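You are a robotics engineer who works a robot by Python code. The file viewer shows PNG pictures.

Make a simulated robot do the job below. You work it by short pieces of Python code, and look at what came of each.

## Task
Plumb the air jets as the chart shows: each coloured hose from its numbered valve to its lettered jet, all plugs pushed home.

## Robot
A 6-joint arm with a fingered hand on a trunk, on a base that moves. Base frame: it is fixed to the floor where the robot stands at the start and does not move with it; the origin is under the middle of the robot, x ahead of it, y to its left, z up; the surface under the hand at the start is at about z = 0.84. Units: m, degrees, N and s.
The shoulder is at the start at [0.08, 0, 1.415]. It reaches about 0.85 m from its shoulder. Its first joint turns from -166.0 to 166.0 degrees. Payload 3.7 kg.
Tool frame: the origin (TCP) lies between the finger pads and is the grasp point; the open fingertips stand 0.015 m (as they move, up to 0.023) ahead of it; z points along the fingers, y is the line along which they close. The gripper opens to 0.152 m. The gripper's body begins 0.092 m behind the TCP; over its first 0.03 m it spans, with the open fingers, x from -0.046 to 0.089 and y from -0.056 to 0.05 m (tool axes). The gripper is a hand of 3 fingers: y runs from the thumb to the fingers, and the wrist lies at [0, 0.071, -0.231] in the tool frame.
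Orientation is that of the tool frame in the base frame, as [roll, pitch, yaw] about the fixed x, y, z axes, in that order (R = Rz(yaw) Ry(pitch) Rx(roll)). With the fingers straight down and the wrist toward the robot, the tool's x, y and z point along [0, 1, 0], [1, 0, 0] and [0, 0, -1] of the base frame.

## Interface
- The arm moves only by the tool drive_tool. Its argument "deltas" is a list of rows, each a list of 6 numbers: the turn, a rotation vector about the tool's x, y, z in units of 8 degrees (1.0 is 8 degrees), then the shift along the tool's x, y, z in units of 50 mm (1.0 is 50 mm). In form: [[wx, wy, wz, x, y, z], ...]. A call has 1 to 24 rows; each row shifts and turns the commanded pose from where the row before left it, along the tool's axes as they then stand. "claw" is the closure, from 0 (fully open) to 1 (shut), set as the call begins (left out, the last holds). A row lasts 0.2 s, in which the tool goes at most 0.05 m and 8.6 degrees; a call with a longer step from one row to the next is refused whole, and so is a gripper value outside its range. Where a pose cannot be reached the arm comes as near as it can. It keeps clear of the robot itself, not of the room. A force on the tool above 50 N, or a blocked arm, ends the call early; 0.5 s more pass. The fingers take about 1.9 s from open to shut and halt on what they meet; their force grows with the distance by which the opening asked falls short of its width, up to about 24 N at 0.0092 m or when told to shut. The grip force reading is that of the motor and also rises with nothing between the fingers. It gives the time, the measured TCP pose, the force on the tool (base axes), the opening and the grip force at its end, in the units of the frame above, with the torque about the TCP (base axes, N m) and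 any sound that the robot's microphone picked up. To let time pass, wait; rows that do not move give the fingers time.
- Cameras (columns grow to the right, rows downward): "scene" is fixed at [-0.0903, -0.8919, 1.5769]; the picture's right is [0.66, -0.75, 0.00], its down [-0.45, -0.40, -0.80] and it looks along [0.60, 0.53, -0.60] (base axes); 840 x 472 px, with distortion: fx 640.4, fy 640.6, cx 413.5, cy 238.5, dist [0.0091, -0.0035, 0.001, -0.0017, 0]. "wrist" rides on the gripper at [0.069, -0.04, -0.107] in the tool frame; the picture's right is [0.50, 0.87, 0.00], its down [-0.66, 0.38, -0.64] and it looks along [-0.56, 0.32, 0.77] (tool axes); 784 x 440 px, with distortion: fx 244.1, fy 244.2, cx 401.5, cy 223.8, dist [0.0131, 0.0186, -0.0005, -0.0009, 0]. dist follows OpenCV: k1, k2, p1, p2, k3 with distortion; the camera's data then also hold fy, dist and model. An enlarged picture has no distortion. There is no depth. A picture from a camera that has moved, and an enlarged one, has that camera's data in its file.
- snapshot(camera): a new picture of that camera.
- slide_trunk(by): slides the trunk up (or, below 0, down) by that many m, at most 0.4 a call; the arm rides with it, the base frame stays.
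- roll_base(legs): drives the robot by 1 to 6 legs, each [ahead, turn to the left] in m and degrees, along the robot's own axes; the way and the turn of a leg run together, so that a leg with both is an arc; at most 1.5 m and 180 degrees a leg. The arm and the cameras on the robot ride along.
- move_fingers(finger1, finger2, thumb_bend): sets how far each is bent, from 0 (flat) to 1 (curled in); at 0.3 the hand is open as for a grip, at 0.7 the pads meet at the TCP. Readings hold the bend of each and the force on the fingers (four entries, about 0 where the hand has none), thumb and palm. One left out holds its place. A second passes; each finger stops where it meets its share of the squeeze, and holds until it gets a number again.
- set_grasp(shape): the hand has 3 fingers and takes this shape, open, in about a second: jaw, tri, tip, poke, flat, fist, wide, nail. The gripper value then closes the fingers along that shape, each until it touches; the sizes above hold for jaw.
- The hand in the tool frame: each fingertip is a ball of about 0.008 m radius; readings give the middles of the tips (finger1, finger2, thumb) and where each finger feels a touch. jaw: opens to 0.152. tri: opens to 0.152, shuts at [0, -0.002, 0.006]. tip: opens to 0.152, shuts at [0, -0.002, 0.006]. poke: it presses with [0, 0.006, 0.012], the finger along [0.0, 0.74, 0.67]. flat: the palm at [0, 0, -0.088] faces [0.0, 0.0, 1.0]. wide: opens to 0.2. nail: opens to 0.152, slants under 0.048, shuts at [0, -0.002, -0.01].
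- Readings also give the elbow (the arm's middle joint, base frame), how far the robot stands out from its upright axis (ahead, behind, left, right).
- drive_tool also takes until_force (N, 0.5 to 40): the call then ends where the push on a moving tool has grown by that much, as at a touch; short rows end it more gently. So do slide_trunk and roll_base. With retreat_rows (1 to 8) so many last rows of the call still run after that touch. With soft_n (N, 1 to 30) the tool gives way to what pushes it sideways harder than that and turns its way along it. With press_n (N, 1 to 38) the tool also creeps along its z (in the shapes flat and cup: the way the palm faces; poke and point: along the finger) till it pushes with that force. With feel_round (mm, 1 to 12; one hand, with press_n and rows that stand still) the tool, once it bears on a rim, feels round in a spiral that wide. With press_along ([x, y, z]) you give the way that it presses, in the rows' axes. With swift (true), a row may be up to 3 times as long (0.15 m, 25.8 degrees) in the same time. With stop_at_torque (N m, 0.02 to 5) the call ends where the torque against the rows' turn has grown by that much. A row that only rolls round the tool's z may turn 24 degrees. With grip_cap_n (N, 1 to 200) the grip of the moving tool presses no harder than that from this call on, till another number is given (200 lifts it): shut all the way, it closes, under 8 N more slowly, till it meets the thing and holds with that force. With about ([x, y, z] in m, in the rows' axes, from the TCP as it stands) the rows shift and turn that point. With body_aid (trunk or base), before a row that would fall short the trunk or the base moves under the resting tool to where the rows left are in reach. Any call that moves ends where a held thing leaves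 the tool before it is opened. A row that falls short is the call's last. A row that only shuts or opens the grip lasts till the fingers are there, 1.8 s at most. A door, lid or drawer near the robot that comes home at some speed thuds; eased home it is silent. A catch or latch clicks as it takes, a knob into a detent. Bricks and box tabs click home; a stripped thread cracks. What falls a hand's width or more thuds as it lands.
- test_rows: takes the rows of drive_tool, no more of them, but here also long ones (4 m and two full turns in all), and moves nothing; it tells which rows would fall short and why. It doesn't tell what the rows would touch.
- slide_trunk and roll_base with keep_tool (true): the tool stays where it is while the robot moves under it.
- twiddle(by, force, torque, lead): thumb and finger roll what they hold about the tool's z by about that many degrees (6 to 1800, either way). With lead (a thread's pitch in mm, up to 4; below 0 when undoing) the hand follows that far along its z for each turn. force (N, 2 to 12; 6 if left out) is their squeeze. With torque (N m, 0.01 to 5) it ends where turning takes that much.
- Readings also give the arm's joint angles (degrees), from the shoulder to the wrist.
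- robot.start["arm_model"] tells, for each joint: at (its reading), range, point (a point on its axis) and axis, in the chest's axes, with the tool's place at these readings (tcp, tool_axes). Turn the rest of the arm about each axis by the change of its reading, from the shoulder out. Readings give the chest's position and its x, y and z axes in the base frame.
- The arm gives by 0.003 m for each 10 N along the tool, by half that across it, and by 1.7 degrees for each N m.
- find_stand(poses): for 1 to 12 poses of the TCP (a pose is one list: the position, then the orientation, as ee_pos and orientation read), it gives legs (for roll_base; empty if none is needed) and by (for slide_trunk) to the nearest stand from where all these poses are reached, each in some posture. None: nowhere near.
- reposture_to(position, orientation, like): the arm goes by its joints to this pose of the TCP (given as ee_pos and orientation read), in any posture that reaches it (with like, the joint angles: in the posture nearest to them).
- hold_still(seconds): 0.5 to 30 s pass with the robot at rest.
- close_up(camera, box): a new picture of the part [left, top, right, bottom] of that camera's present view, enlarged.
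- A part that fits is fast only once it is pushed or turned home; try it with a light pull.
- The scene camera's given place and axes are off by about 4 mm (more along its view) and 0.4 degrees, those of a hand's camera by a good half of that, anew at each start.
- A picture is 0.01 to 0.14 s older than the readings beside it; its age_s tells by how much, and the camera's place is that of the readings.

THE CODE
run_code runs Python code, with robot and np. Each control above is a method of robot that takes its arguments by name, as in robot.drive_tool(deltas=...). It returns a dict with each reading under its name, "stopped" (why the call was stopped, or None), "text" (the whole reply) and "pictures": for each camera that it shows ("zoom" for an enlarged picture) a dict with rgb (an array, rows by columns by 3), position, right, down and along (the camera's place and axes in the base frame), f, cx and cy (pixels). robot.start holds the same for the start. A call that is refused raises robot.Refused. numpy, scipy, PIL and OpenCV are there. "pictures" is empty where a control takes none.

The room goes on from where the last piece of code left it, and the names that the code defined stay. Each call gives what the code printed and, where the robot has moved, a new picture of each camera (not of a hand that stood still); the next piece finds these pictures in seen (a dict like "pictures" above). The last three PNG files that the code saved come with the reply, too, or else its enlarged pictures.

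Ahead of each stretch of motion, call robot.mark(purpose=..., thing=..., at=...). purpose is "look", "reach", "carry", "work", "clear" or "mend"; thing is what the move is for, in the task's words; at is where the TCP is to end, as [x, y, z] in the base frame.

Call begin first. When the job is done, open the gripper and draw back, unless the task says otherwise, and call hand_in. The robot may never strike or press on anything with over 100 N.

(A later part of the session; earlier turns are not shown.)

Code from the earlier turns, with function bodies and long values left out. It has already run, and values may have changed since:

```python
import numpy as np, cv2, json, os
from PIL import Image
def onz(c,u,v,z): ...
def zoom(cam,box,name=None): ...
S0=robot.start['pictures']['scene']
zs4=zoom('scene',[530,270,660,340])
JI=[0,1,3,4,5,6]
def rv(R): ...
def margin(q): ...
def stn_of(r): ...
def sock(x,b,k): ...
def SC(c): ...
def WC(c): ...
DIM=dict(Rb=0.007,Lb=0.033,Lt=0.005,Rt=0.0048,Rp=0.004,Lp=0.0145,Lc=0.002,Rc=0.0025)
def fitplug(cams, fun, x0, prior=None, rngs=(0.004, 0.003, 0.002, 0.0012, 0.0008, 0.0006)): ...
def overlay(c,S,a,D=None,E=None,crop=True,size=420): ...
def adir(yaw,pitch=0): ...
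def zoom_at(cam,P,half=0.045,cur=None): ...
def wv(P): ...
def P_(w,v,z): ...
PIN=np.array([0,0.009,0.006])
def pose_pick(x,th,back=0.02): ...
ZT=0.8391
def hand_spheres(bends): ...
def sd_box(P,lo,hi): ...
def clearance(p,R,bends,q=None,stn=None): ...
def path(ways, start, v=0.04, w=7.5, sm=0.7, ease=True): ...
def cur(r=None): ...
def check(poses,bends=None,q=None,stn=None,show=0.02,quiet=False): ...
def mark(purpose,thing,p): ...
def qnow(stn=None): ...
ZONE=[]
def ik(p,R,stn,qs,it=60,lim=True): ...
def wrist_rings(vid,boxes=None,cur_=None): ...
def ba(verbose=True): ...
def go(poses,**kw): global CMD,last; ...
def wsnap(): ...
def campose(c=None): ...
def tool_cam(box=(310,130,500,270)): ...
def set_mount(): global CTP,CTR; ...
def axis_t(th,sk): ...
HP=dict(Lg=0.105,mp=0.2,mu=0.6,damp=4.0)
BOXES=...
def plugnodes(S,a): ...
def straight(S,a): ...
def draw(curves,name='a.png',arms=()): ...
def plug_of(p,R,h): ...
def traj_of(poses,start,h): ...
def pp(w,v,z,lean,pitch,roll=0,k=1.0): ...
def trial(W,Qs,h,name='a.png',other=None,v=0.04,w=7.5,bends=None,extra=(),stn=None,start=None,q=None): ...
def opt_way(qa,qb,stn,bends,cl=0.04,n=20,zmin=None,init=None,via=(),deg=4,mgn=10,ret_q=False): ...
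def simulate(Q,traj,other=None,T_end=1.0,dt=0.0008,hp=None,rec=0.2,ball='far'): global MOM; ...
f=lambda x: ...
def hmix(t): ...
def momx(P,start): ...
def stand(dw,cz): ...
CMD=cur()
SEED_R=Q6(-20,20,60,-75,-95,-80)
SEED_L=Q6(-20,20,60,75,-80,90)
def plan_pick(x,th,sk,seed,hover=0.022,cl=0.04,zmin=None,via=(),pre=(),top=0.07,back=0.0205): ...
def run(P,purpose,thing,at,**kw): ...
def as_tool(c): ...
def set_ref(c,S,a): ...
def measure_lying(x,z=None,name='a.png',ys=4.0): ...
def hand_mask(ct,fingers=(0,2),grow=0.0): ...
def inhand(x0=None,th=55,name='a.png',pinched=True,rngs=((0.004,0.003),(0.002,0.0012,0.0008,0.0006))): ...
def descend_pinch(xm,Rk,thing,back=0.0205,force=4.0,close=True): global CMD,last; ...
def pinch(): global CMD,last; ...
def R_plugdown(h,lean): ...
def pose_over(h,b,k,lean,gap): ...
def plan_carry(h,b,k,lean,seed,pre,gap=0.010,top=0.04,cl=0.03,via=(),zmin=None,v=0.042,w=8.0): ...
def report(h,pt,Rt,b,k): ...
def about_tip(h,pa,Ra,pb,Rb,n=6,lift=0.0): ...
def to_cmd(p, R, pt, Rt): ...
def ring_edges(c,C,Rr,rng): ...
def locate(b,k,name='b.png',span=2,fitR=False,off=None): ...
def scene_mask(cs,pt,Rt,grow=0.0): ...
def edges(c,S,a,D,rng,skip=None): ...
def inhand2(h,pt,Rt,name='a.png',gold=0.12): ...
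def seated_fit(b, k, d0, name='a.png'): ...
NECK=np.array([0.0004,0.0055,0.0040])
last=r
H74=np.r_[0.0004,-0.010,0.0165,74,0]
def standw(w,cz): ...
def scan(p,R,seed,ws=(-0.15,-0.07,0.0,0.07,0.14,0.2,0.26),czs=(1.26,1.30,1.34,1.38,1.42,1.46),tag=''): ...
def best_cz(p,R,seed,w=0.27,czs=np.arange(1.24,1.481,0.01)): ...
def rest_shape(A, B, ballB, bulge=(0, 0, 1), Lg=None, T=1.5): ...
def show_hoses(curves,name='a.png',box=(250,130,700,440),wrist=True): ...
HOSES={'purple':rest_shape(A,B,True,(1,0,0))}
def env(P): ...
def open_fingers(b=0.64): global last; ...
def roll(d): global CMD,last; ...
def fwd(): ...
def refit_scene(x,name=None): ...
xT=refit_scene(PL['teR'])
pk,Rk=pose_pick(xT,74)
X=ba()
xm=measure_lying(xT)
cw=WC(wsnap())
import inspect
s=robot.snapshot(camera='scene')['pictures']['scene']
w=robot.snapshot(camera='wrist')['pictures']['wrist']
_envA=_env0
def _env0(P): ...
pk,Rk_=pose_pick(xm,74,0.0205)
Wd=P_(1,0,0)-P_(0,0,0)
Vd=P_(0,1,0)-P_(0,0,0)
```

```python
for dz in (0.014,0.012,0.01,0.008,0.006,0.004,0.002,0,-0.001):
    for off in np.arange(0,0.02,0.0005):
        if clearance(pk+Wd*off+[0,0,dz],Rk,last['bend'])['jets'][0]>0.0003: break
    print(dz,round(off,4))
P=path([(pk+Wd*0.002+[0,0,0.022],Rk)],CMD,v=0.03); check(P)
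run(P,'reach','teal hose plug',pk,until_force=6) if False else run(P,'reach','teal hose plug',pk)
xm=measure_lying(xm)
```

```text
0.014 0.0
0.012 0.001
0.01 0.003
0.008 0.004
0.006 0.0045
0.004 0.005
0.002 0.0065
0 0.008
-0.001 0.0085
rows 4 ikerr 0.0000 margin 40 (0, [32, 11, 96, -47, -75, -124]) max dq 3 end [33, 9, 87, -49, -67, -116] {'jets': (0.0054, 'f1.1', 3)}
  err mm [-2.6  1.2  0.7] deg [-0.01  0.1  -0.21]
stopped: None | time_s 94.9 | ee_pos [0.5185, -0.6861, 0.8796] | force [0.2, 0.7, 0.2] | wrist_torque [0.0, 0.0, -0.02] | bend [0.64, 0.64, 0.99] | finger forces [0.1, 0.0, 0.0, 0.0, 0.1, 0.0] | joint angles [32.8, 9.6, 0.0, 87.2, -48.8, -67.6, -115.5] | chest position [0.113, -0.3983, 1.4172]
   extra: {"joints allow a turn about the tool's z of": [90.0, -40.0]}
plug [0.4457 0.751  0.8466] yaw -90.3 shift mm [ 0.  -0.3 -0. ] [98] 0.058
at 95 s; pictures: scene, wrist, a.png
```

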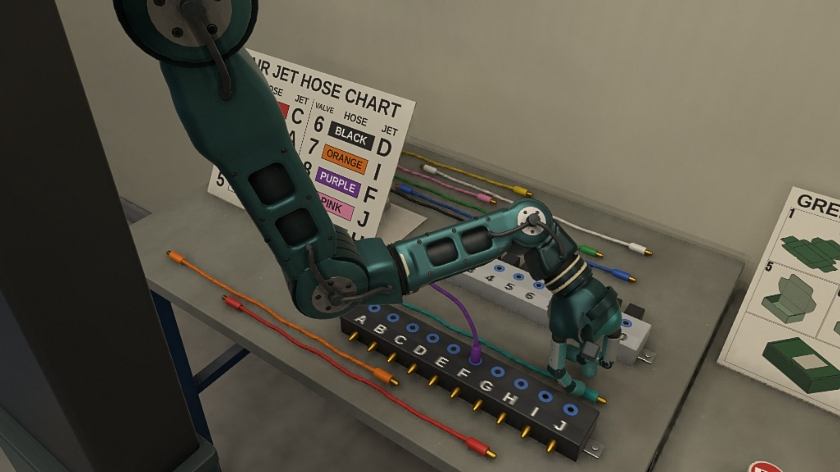

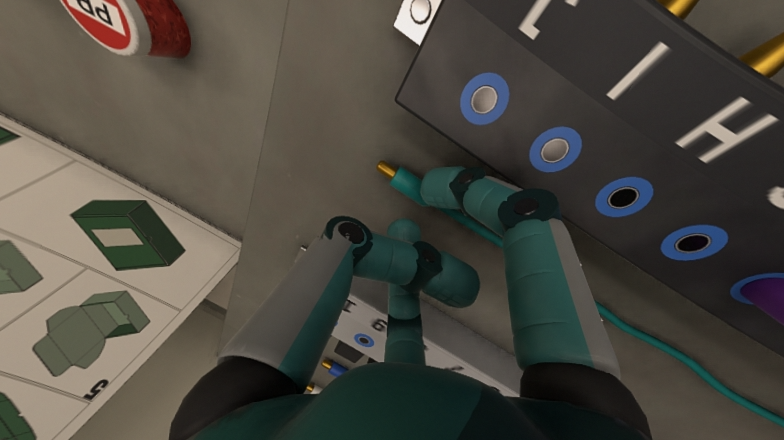

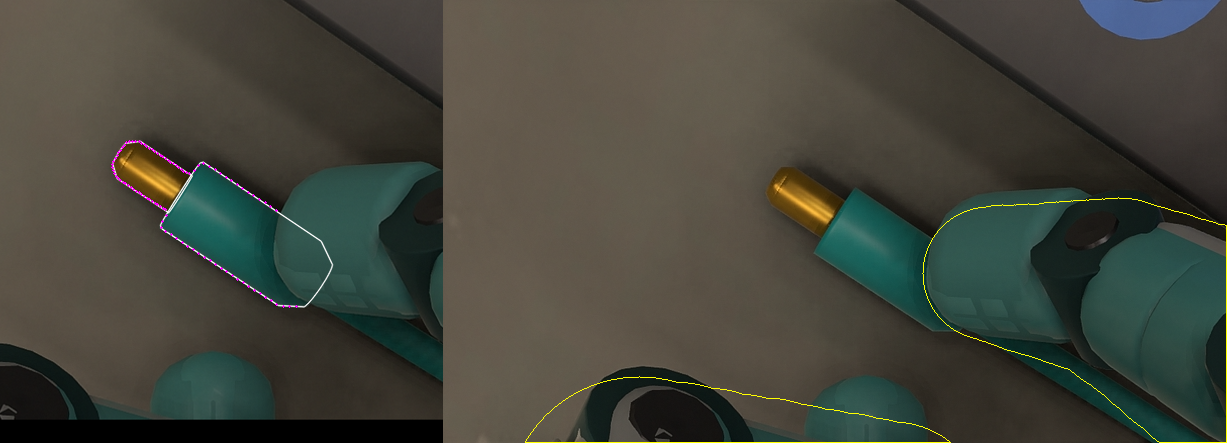

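```python
def descend_off(xm,thing,prof=None,back=0.0205,force=4.0,close=True,dirn=None):
    global last,CMD
    pc,Rc=campose(); pk=xm[:3]-adir(xm[3])*back+[0,0,0.002]-Rc@(PIN+[0.0006,0,0]); d=pk-pc; print('delta mm',np.round(wv(d)*1000,1)); p,R=CMD
    dz=d[2]+0.0035; hs=[]; z=0
    while z>dz-0.0065:
        z-=float(np.clip((z-dz-0.001)*0.6,0.0015,0.005)); hs.append(z)
    dirn=Wd if dirn is None else dirn
    off=lambda z: 0 if prof is None else np.interp(z-d[2],prof[0],prof[1])
    P=[(p+np.r_[d[:2]*min(1,(i+1)/2),z]+dirn*off(z),R) for i,z in enumerate(hs)]
    mark('reach',thing,pk); r=go(P,until_force=force); print('  above pick height mm %.1f'%((campose()[0]-pk)[2]*1000), 'lateral',np.round(wv(campose()[0]-pk)[:2]*1000,1))
    if close: pinch()
descend_off(xm,'teal hose plug',prof=([-0.001,0.002,0.005,0.010,0.02],[0.007,0.006,0.0045,0.003,0.002]),close=False)
z=zoom_at('wrist',xm[:3],0.05); Image.fromarray(z['rgb']).save('a.png')
```

```text
delta mm [  0.6   2.  -22.2]
  err mm [-2.7 -0.5  4.8] deg [-0.   -0.   -0.21]
stopped: stopped in row 9: the force on the tool changed by as much as was asked; the commanded pose now lies on the row's line, as far along as the tool got | time_s 97.3 | ee_pos [0.5262, -0.689, 0.8582] | force [0.7, -0.4, -0.3] | wrist_torque [0.0, -0.01, 0.02] | bend [0.64, 0.64, 1.0] | finger forces [0.2, 0.0, 0.1, 0.0, 0.1, 0.0] | joint angles [32.5, 11.0, 0.0, 80.8, -50.5, -64.6, -111.3] | chest position [0.1126, -0.3982, 1.4172]
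   extra: {"joints allow a turn about the tool's z of": [300.0, -40.0], 'stopped in row 9': "the force on the tool changed by as much as was asked; the commanded pose now lies on the row's line, as far along as the tool got"}
  above pick height mm 1.5 lateral [6.3 1.4]
at 97 s; pictures: scene, wrist, a.png
```

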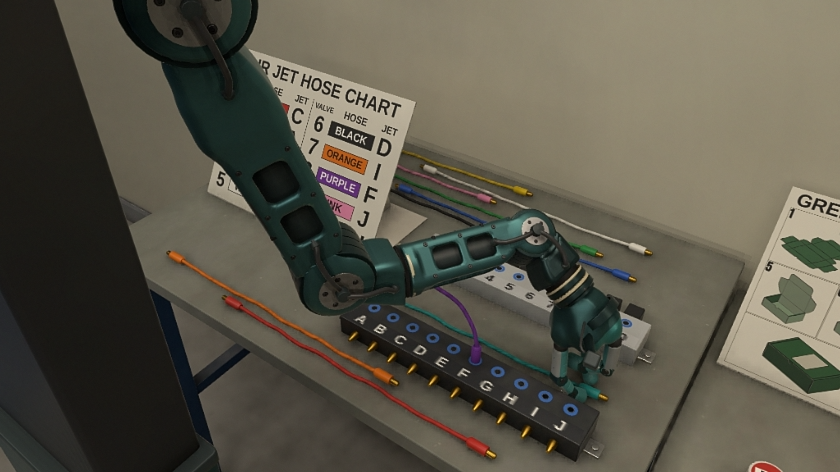

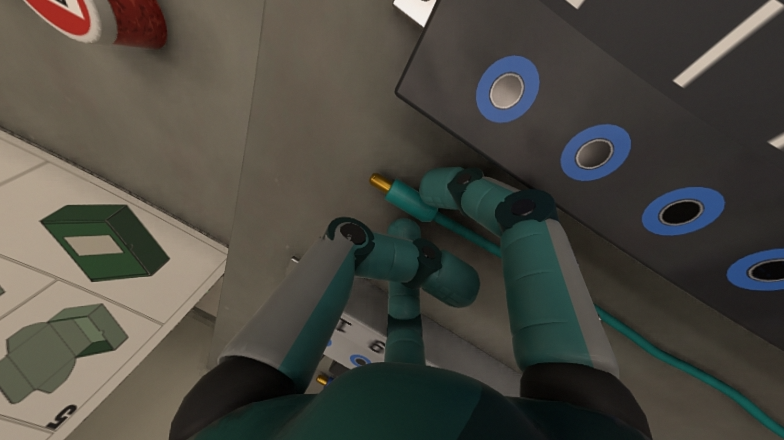

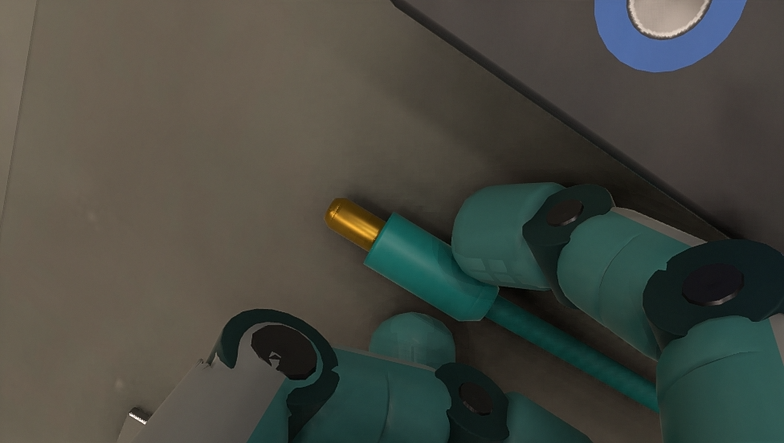

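```python
pinch()
h=inhand(H74,74)
```

```text
stopped: None | time_s 98.6 | ee_pos [0.5261, -0.6891, 0.858] | force [-0.2, 0.8, -0.7] | bend [0.66, 0.71, 1.0] | finger forces [10.9, 11.7, 0.0, 0.0, 0.0, 0.0] | fingertips [[0.0138, 0.0085, 0.0063], [-0.0085, 0.0057, 0.0029], [-0.0004, 0.0288, -0.0436]]
   extra: {'mean force': [-0.03, -0.14, -0.02], 'touch': [[0.0094, 0.0078, 0.0065], [-0.004, 0.007, 0.0064], None]}
in hand: shoulder [ 0.0038 -0.0108  0.0132] theta 72.9 skew 3.6 pinch back 0.0213 x 0.0025 out 0.0010 [98] med 0.070
at 99 s; pictures: scene, wrist, a.png
```

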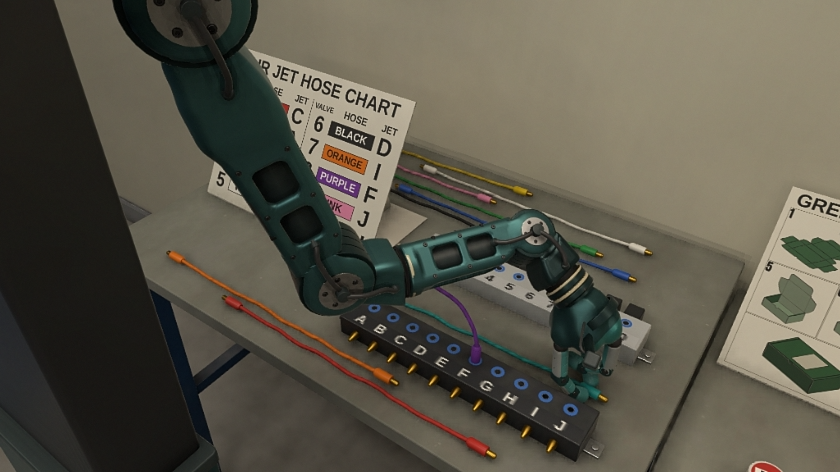

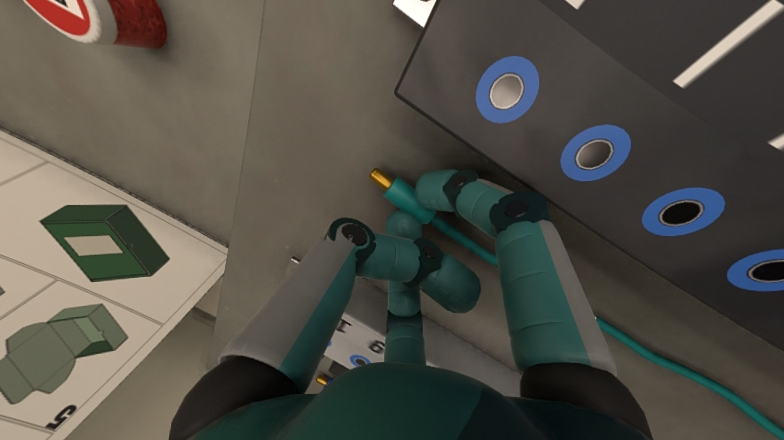

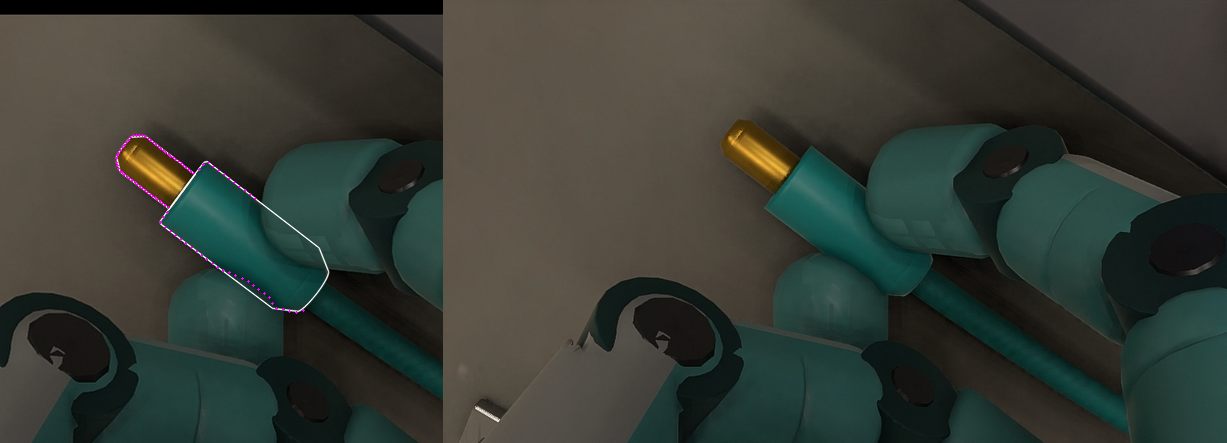

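```python
def inhand(x0=None,th=74,name='a.png',pinched=True,rngs=((0.004,0.003),(0.002,0.0012,0.0008,0.0006))):
    ct,cwld=tool_cam(); ct['mask']=hand_mask(ct)
    x=np.array(H74 if x0 is None else x0,float)
    f=lambda x:(x[:3],axis_t(x[3],x[4]),DIM); xm_=0.5*(last['fingertips'][0][0]+last['fingertips'][1][0])
    xc=0.0006 if abs(xm_)<0.0012 else xm_+0.0003
    def pr(x):
        a=axis_t(x[3],x[4]); c=x[:3]-a*((x[:3]-PIN)@a); return np.array([(c[0]-xc)/(0.00015 if pinched else 0.01)])
    for rg in rngs:
        set_ref(ct,*f(x)[:2]); x,info=fitplug([ct],f,x,prior=pr,rngs=rg)
    im=overlay(ct,*f(x),E=info['E'][0],size=443); Image.fromarray(np.hstack([im,ct['rgb']])).save(name)
    a=axis_t(x[3],x[4]); s=(x[:3]-PIN)@a; o=x[:3]-a*s-PIN; print('in hand: shoulder',x[:3],'theta %.1f skew %.1f'%tuple(x[3:]),'pinch back %.4f'%s,'x %.4f out %.4f'%(o[0],o[1]*np.cos(np.radians(x[3]))+o[2]*np.sin(np.radians(x[3]))),info['n'],'med %.3f'%info['med'],'tipmid %.4f'%xm_)
    return x
h=inhand(h)
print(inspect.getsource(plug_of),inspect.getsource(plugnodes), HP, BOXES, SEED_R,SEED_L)
stn=stn_of(last)
for lean in (190,200,210,220):
    p,R=pose_over(h,1,9,lean,0.01); q,e=ik(p,R,stn,SEED_R,lim=False); pe,Re=pose_over(h,1,9,lean,-0.013)
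    print(lean,np.round(q[JI]),'%.4f'%e,'%.0f'%margin(q),{k_:(round(float(v_[0]),4),v_[1]) for k_,v_ in clearance(pe,Re,last['bend'],q,stn).items() if v_[0]<0.03})
```

```text
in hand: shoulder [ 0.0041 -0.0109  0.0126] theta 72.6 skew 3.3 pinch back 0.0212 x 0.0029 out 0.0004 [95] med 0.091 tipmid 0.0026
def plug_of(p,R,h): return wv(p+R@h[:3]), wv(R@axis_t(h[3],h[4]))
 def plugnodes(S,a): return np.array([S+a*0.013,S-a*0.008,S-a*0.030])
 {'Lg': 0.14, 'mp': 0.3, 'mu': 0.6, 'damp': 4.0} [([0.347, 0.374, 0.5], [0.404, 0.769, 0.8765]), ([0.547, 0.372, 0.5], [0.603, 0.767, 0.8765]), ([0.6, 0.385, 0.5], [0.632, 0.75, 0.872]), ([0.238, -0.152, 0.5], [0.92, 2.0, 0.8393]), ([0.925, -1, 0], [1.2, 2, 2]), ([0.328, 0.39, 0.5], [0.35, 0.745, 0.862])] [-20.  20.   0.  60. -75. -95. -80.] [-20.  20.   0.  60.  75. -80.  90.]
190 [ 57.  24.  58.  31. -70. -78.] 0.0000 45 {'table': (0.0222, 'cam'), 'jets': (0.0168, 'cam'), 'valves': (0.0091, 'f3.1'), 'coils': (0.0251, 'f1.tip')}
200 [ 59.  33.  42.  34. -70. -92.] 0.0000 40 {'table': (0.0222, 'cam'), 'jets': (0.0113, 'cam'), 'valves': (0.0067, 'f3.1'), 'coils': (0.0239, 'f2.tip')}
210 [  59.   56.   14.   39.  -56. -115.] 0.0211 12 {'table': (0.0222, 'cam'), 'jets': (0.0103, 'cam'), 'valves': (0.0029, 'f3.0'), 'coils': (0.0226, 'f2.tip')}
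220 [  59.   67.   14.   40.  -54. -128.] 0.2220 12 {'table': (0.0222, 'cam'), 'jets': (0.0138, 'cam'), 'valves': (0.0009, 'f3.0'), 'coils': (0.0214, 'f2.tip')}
at 99 s; pictures: a.png
```

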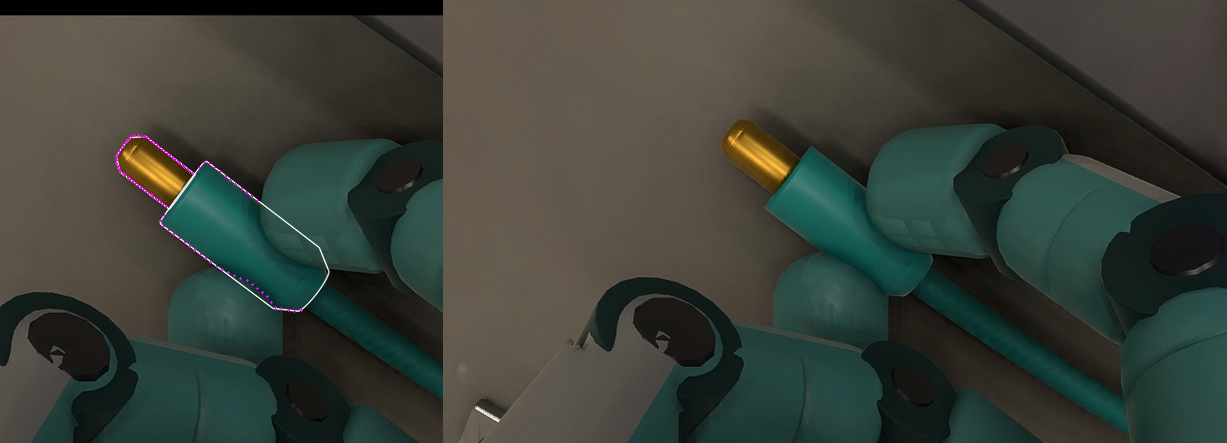

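```python
p,R=cur(); Qs=straight(*plug_of(p,R,h)[:1],np.array([0,1.,0]))
pre=[(p+Wd*0.006+[0,0,0.02],R,0.6),(p+Wd*0.012+[0,0,0.06],R)]
P,pe,ok=plan_carry(h,1,9,190,np.array([57,24,0,58,31,-70,-78.]),pre,gap=0.010,top=0.04,cl=0.03)
Qe,rec=simulate(Qs,traj_of(P,CMD,h))
draw([(c,(170,210,210),1) for c in rec[::2]]+[(Qe,(0,140,140),3),(HOSES['purple'],(120,0,160),2)]); print(Qe[-3:],ok)
for i,(p_,R_) in enumerate(P): print(i,np.round(plug_of(p_,R_,h)[0],3),np.round(plug_of(p_,R_,h)[1],2))
```

```text
rows 19 ikerr 0.0000 margin 32 (10, [51, 23, 80, -1, -83, -92]) max dq 6 end [57, 24, 58, 31, -70, -78] {'table': (0.0183, 'f1.tip', 0), 'jets': (0.0137, 'f1.1', 0)}
  seated: {'valves': (0.0091, 'f3.1')}
[[0.4842 0.3824 0.8463]
 [0.4783 0.3612 0.8463]
 [0.4726 0.341  0.8462]] True
0 [0.452 0.753 0.864] [-0.07  1.   -0.02]
1 [0.458 0.753 0.889] [-0.08  1.   -0.04]
2 [0.465 0.753 0.904] [-0.11  0.99 -0.08]
3 [0.474 0.752 0.905] [-0.17  0.97 -0.17]
4 [0.483 0.752 0.904] [-0.22  0.94 -0.27]
5 [0.492 0.75  0.903] [-0.26  0.89 -0.37]
6 [0.5   0.749 0.903] [-0.28  0.84 -0.46]
7 [0.509 0.748 0.904] [-0.3   0.78 -0.56]
8 [0.518 0.746 0.906] [-0.3   0.7  -0.64]
9 [0.527 0.744 0.908] [-0.3   0.62 -0.73]
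10 [0.535 0.742 0.911] [-0.28  0.53 -0.8 ]
11 [0.544 0.741 0.915] [-0.25  0.44 -0.86]
12 [0.552 0.739 0.92 ] [-0.21  0.34 -0.92]
13 [0.561 0.738 0.925] [-0.16  0.24 -0.96]
14 [0.569 0.736 0.931] [-0.1   0.14 -0.98]
15 [0.576 0.735 0.935] [-0.04  0.06 -1.  ]
16 [0.58  0.735 0.928] [-0.01  0.01 -1.  ]
17 [0.581 0.735 0.912] [-0.  0. -1.]
18 [0.581 0.735 0.9  ] [ 0. -0. -1.]
at 99 s; pictures: a.png
```

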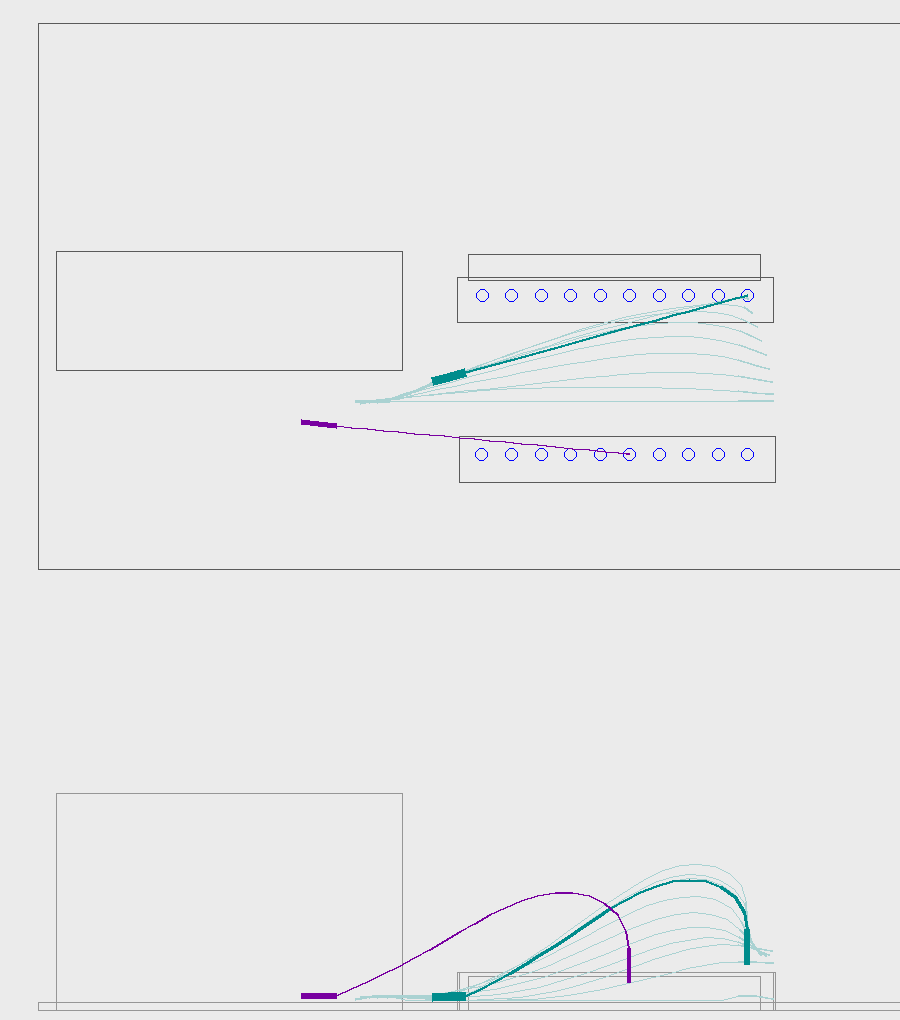

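```python
run(P,'carry','teal hose plug to valve 10',pe)
h=inhand(h,name='a.png'); pt,Rt=locate(1,9); e=report(h,pt,Rt,1,9)
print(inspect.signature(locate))
```

```text
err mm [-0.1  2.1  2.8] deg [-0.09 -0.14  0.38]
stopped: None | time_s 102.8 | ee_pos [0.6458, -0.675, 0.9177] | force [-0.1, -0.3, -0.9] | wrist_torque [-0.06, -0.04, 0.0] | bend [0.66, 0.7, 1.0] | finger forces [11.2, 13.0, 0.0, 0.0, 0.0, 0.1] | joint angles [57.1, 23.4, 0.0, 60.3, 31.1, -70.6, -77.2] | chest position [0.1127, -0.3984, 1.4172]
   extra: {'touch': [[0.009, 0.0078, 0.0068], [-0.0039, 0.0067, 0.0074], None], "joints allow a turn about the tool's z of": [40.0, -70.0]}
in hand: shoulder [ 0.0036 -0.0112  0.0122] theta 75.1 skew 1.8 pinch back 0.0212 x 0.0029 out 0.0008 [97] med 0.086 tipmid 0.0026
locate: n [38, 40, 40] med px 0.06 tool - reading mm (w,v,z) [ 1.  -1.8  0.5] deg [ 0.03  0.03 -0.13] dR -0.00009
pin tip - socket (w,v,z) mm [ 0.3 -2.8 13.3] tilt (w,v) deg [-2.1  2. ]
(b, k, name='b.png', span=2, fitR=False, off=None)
at 104 s; pictures: scene, wrist, a.png, b.png
```

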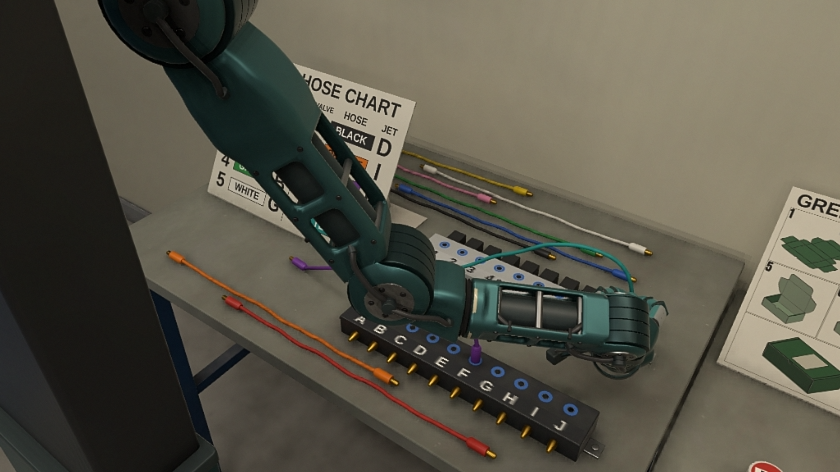

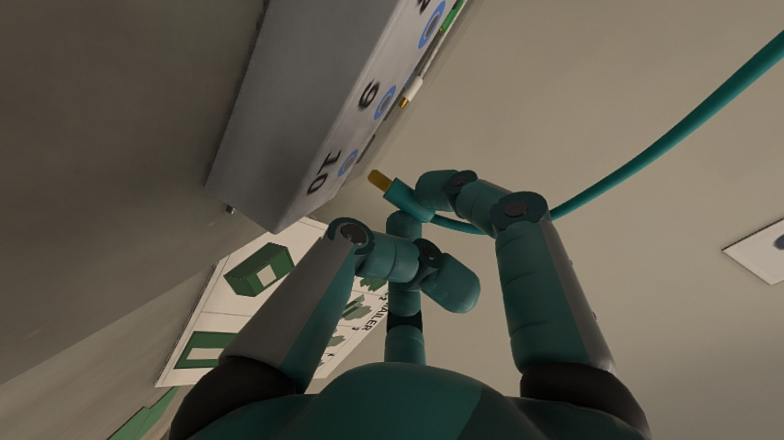

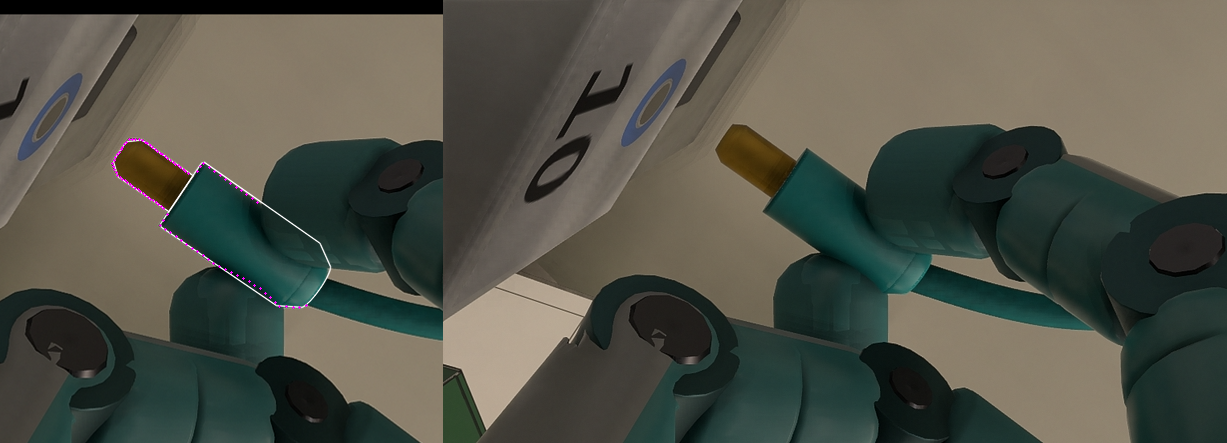

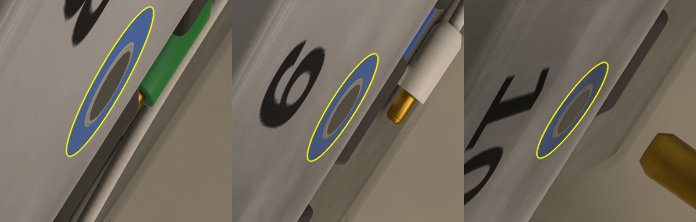

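```python
def hcorr(h,d=0.0008):
    g=np.array(h,float); r=CTP-g[:3]; g[:3]+=r/np.linalg.norm(r)*d; return g
def align(h,b,k,lean,pt,Rt,gap=0.003,n=3,thing='plug'):
    g=hcorr(h); p,R=pose_over(g,b,k,lean,gap); pc,Rc=to_cmd(p,R,pt,Rt); P=about_tip(g,CMD[0],CMD[1],pc,Rc,n=n)
    mark('carry',thing,pose_over(g,b,k,lean,-DIM['Lp'])[0]); return go(P,until_force=5)
print(cur()[0]-CMD[0])
hf=inhand(h,pinched=False,name='c.png')
align(h,1,9,190,pt,Rt,thing='teal hose plug to valve 10')
h=inhand(h,name='a.png'); pt,Rt=locate(1,9); e=report(hcorr(h),pt,Rt,1,9)
```

```text
[-0.0001  0.0021  0.0028]
in hand: shoulder [ 0.0021 -0.011   0.0139] theta 77.3 skew 2.6 pinch back 0.0213 x 0.0012 out 0.0034 [98] med 0.064 tipmid 0.0026
  err mm [1.6 2.  2.7] deg [ 0.19 -0.03 -0.02]
stopped: None | time_s 108.6 | ee_pos [0.6473, -0.6791, 0.9069] | force [-0.1, -1.3, -0.5] | wrist_torque [-0.06, 0.03, -0.01] | bend [0.66, 0.7, 1.0] | finger forces [11.8, 13.4, 0.0, 0.0, 0.0, 0.1] | joint angles [58.2, 25.6, 0.0, 52.0, 35.2, -66.7, -80.7] | chest position [0.1127, -0.3984, 1.4172]
   extra: {'touch': [[0.0085, 0.0077, 0.0067], [-0.0043, 0.007, 0.0073], None], "joints allow a turn about the tool's z of": [30.0, -60.0]}
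in hand: shoulder [ 0.003  -0.0112  0.0124] theta 75.1 skew 0.3 pinch back 0.0212 x 0.0029 out 0.0010 [97] med 0.096 tipmid 0.0026
locate: n [40, 40, 25] med px 0.08 tool - reading mm (w,v,z) [-0.3 -1.  -0.4] deg [-0.01  0.23 -0.01] dR -0.00007
pin tip - socket (w,v,z) mm [0.6 1.9 1.9] tilt (w,v) deg [-0.   1.2]
at 109 s; pictures: scene, wrist, c.png, a.png, b.png
```

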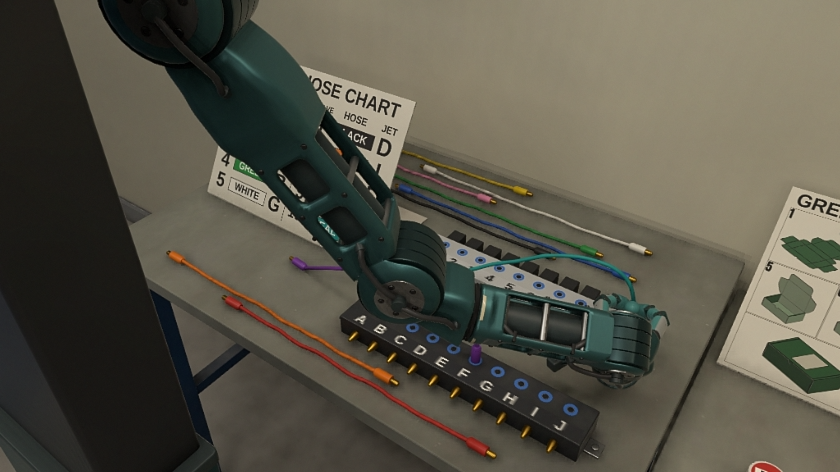

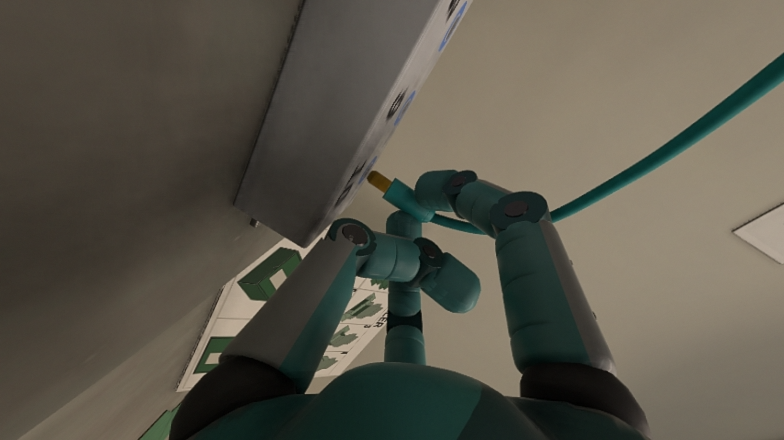

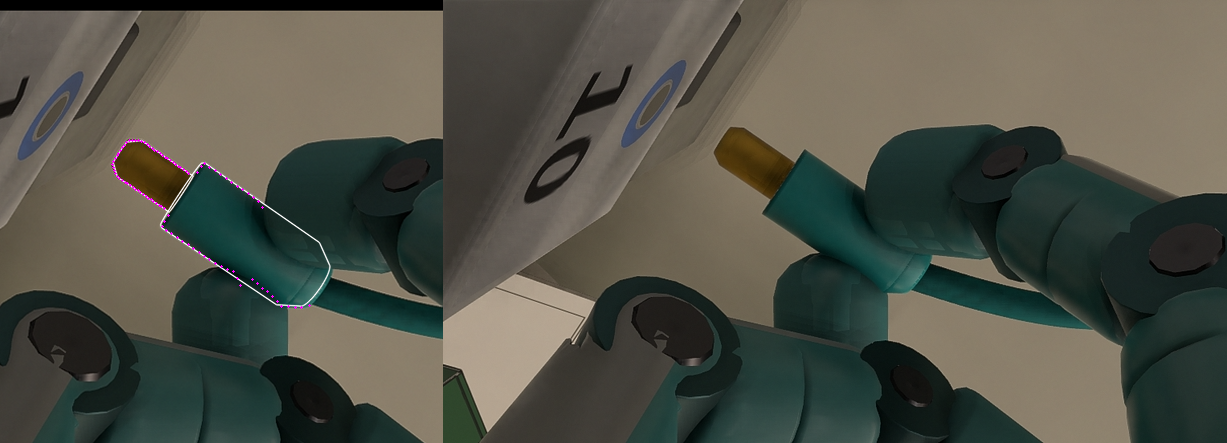

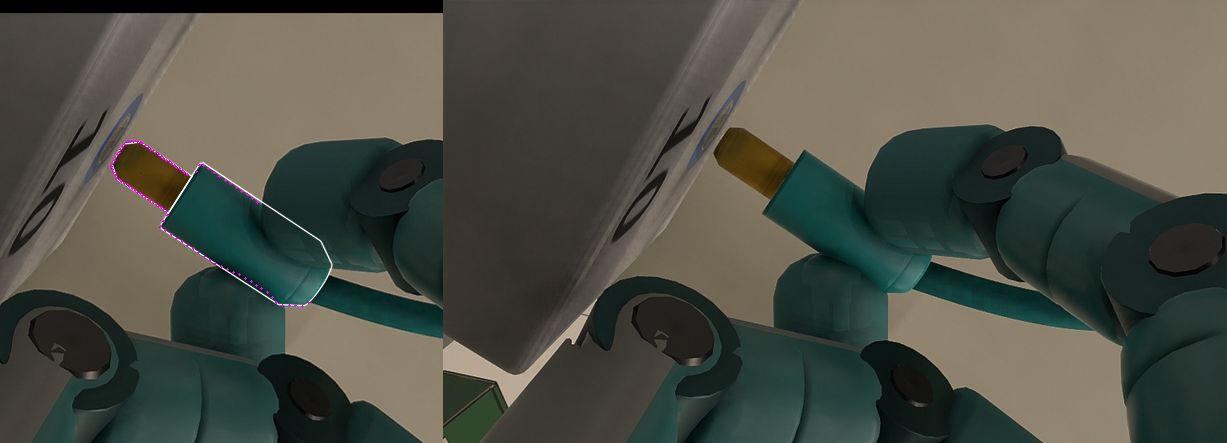

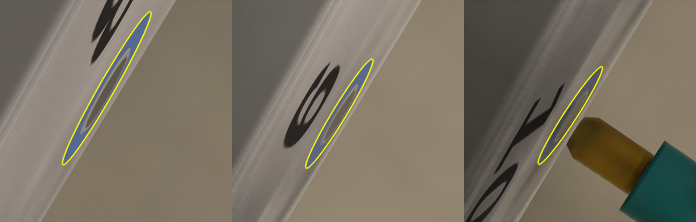

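```python
def push_in(h,b,k,e,thing,depth=0.0075,force=8.5,tilt=None):
    p,R=CMD; d=-(Wd*e[0]+Vd*e[1]); g=e[2]; P=[]
    if np.linalg.norm(d)>0.0008 and g<0.004: P.append((p+d,R))
    z=0; i=0
    while z>-(g+depth)+1e-5:
        z=max(z-(0.0015 if g+z<0.004 else 0.003),-(g+depth)); i+=1; P.append((p+d*(1 if P and g<0.004 else min(1,i/2))+[0,0,z],R))
    mark('work',thing,P[-1][0]); z0=cur()[0][2]; r=go(P,until_force=force); print('  went down mm %.1f => depth about %.1f'%((z0-cur()[0][2])*1000,(z0-cur()[0][2]-g)*1000)); return r
r=push_in(h,1,9,e,'teal hose plug into valve 10')
h2=inhand(h,name='a.png')
```

```text
err mm [-0.2  0.7  2.6] deg [ 0.22 -0.13  0.08]
stopped: None | time_s 111.3 | ee_pos [0.6447, -0.6786, 0.8974] | force [-0.8, 1.5, 3.1] | wrist_torque [0.03, -0.05, 0.04] | bend [0.66, 0.7, 1.0] | finger forces [11.2, 11.2, 0.1, 0.0, 0.0, 0.0] | joint angles [58.3, 26.3, 0.0, 48.8, 36.0, -64.8, -82.6] | chest position [0.1114, -0.3987, 1.4155]
   extra: {'touch': [[0.0094, 0.0083, 0.0071], [-0.0038, 0.0075, 0.0071], None], "joints allow a turn about the tool's z of": [20.0, -60.0]}
  went down mm 9.5 => depth about 7.6
in hand: shoulder [ 0.0024 -0.0096  0.0147] theta 68.4 skew -1.5 pinch back 0.0204 x 0.0029 out 0.0013 [68] med 0.074 tipmid 0.0026
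at 111 s; pictures: scene, wrist, a.png
```

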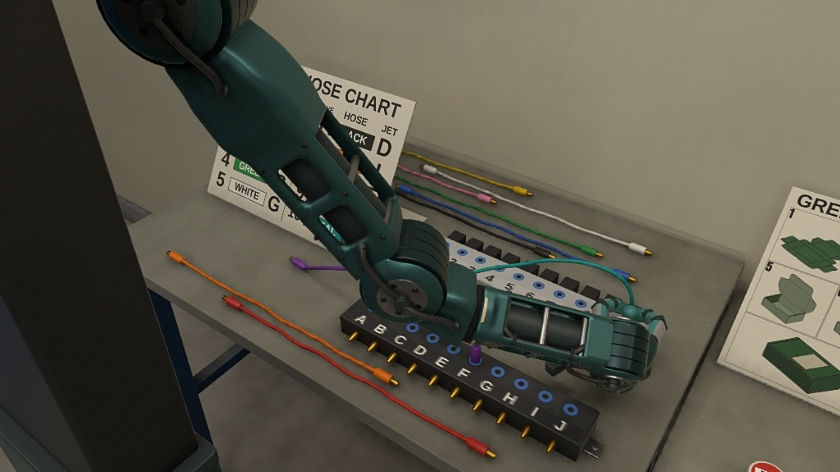

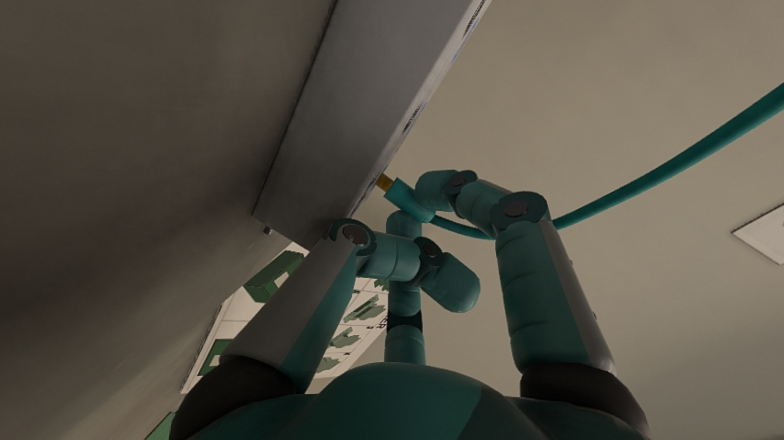

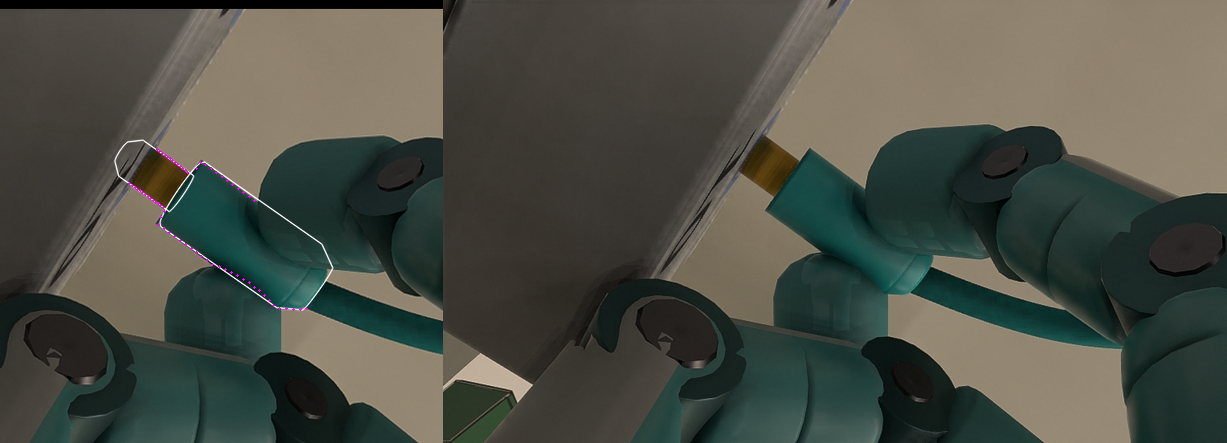

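```python
p,R=CMD; P=[(p+[0,0,-0.0015*(i+1)],R) for i in range(4)]
mark('work','teal hose plug into valve 10',P[-1][0]); r=go(P,until_force=5.0)
ct,cw=tool_cam(); Image.fromarray(ct['rgb']).save('a.png')
```

```text
err mm [0.8 1.  6.7] deg [ 0.18 -0.35  0.29]
stopped: stopped in row 4: the force on the tool changed by as much as was asked; the commanded pose now lies on the row's line, as far along as the tool got | time_s 112.8 | ee_pos [0.6457, -0.6783, 0.8955] | force [-1.3, 0.5, 1.9] | wrist_torque [-0.02, 0.0, -0.01] | bend [0.66, 0.71, 1.0] | finger forces [11.7, 11.6, 0.0, 0.0, 0.0, 0.1] | joint angles [58.2, 26.8, 0.0, 47.2, 36.4, -63.9, -83.4] | chest position [0.1112, -0.3988, 1.4154]
   extra: {'touch': [[0.0088, 0.0088, 0.0073], [-0.004, 0.0072, 0.0083], None], "joints allow a turn about the tool's z of": [20.0, -60.0], 'stopped in row 4': "the force on the tool changed by as much as was asked; the commanded pose now lies on the row's line, as far along as the tool got"}
at 113 s; pictures: scene, wrist, a.png
```

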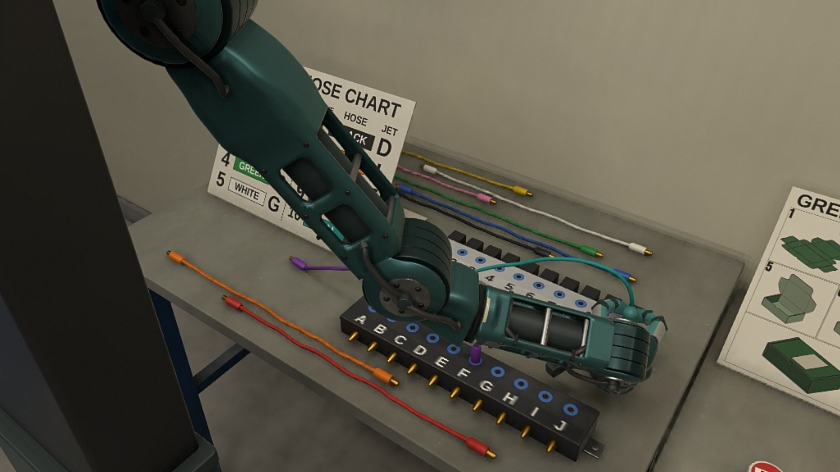

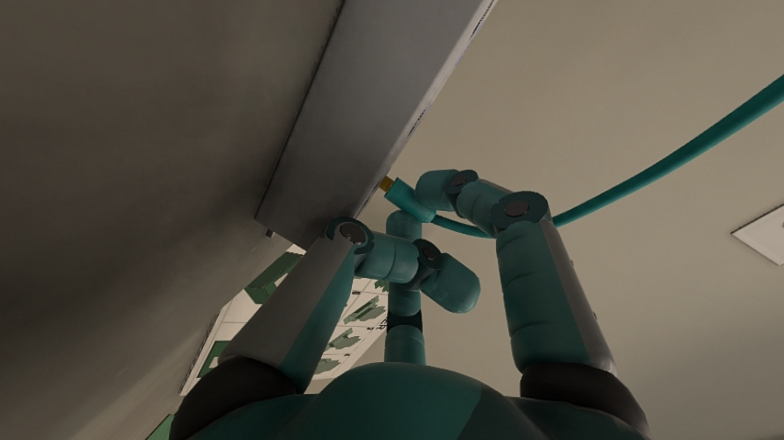

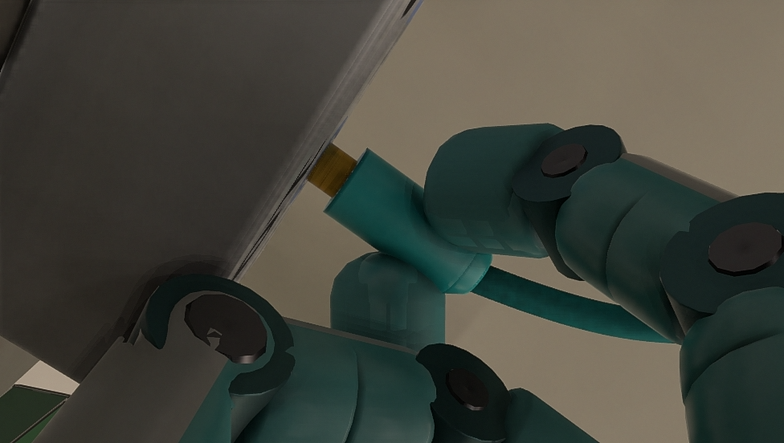

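```python
def to_neck(h,thing,back=None,up=0.0375):
    global CMD
    open_fingers(0.64); CMD=cur(); p,R=CMD; g=hcorr(h); a0=axis_t(g[3],g[4]); s=(g[:3]-PIN)@a0; c=g[:3]-a0*s; s=s if back is None else back
    A=c+R.T@np.array([0,0,up-s]); d=R@(A-NECK); print('  shift (w,v,z) mm',np.round(wv(d)*1000,1))
    P=[(p+d*np.array([0.6,0.6,0.35]),R),(p+d*np.array([1,1,0.75]),R),(p+d,R)]
    mark('reach',thing,P[-1][0]); go(P)
to_neck(h,'back of the teal plug',back=0.0205)
ct,cw=tool_cam(); Image.fromarray(ct['rgb']).save('a.png')
```

```text
stopped: None | time_s 114.1 | ee_pos [0.6465, -0.6788, 0.8945] | force [-1.1, 0.9, 1.4] | bend [0.64, 0.64, 1.0] | finger forces [1.2, 0.0, 0.1, 0.0, 0.0, 0.0]
   extra: {'mean force': [-0.7, 0.53, 0.77], 'touch': [[0.01, 0.0111, 0.0074], None, None]}
  shift (w,v,z) mm [ 2.5 -3.5 19.8]
  err mm [-1.3 -0.1 -0.3] deg [-0.03  0.1   0.1 ]
stopped: None | time_s 115.2 | ee_pos [0.6473, -0.6752, 0.914] | force [0.8, -0.2, 0.2] | wrist_torque [-0.02, -0.01, 0.0] | bend [0.63, 0.64, 1.0] | finger forces [0.0, 0.0, 0.1, 0.0, 0.0, 0.0] | joint angles [57.8, 24.3, 0.0, 56.1, 34.6, -68.7, -78.9] | chest position [0.1123, -0.3991, 1.4168]
   extra: {"joints allow a turn about the tool's z of": [40.0, -70.0]}
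at 115 s; pictures: scene, wrist, a.png
```

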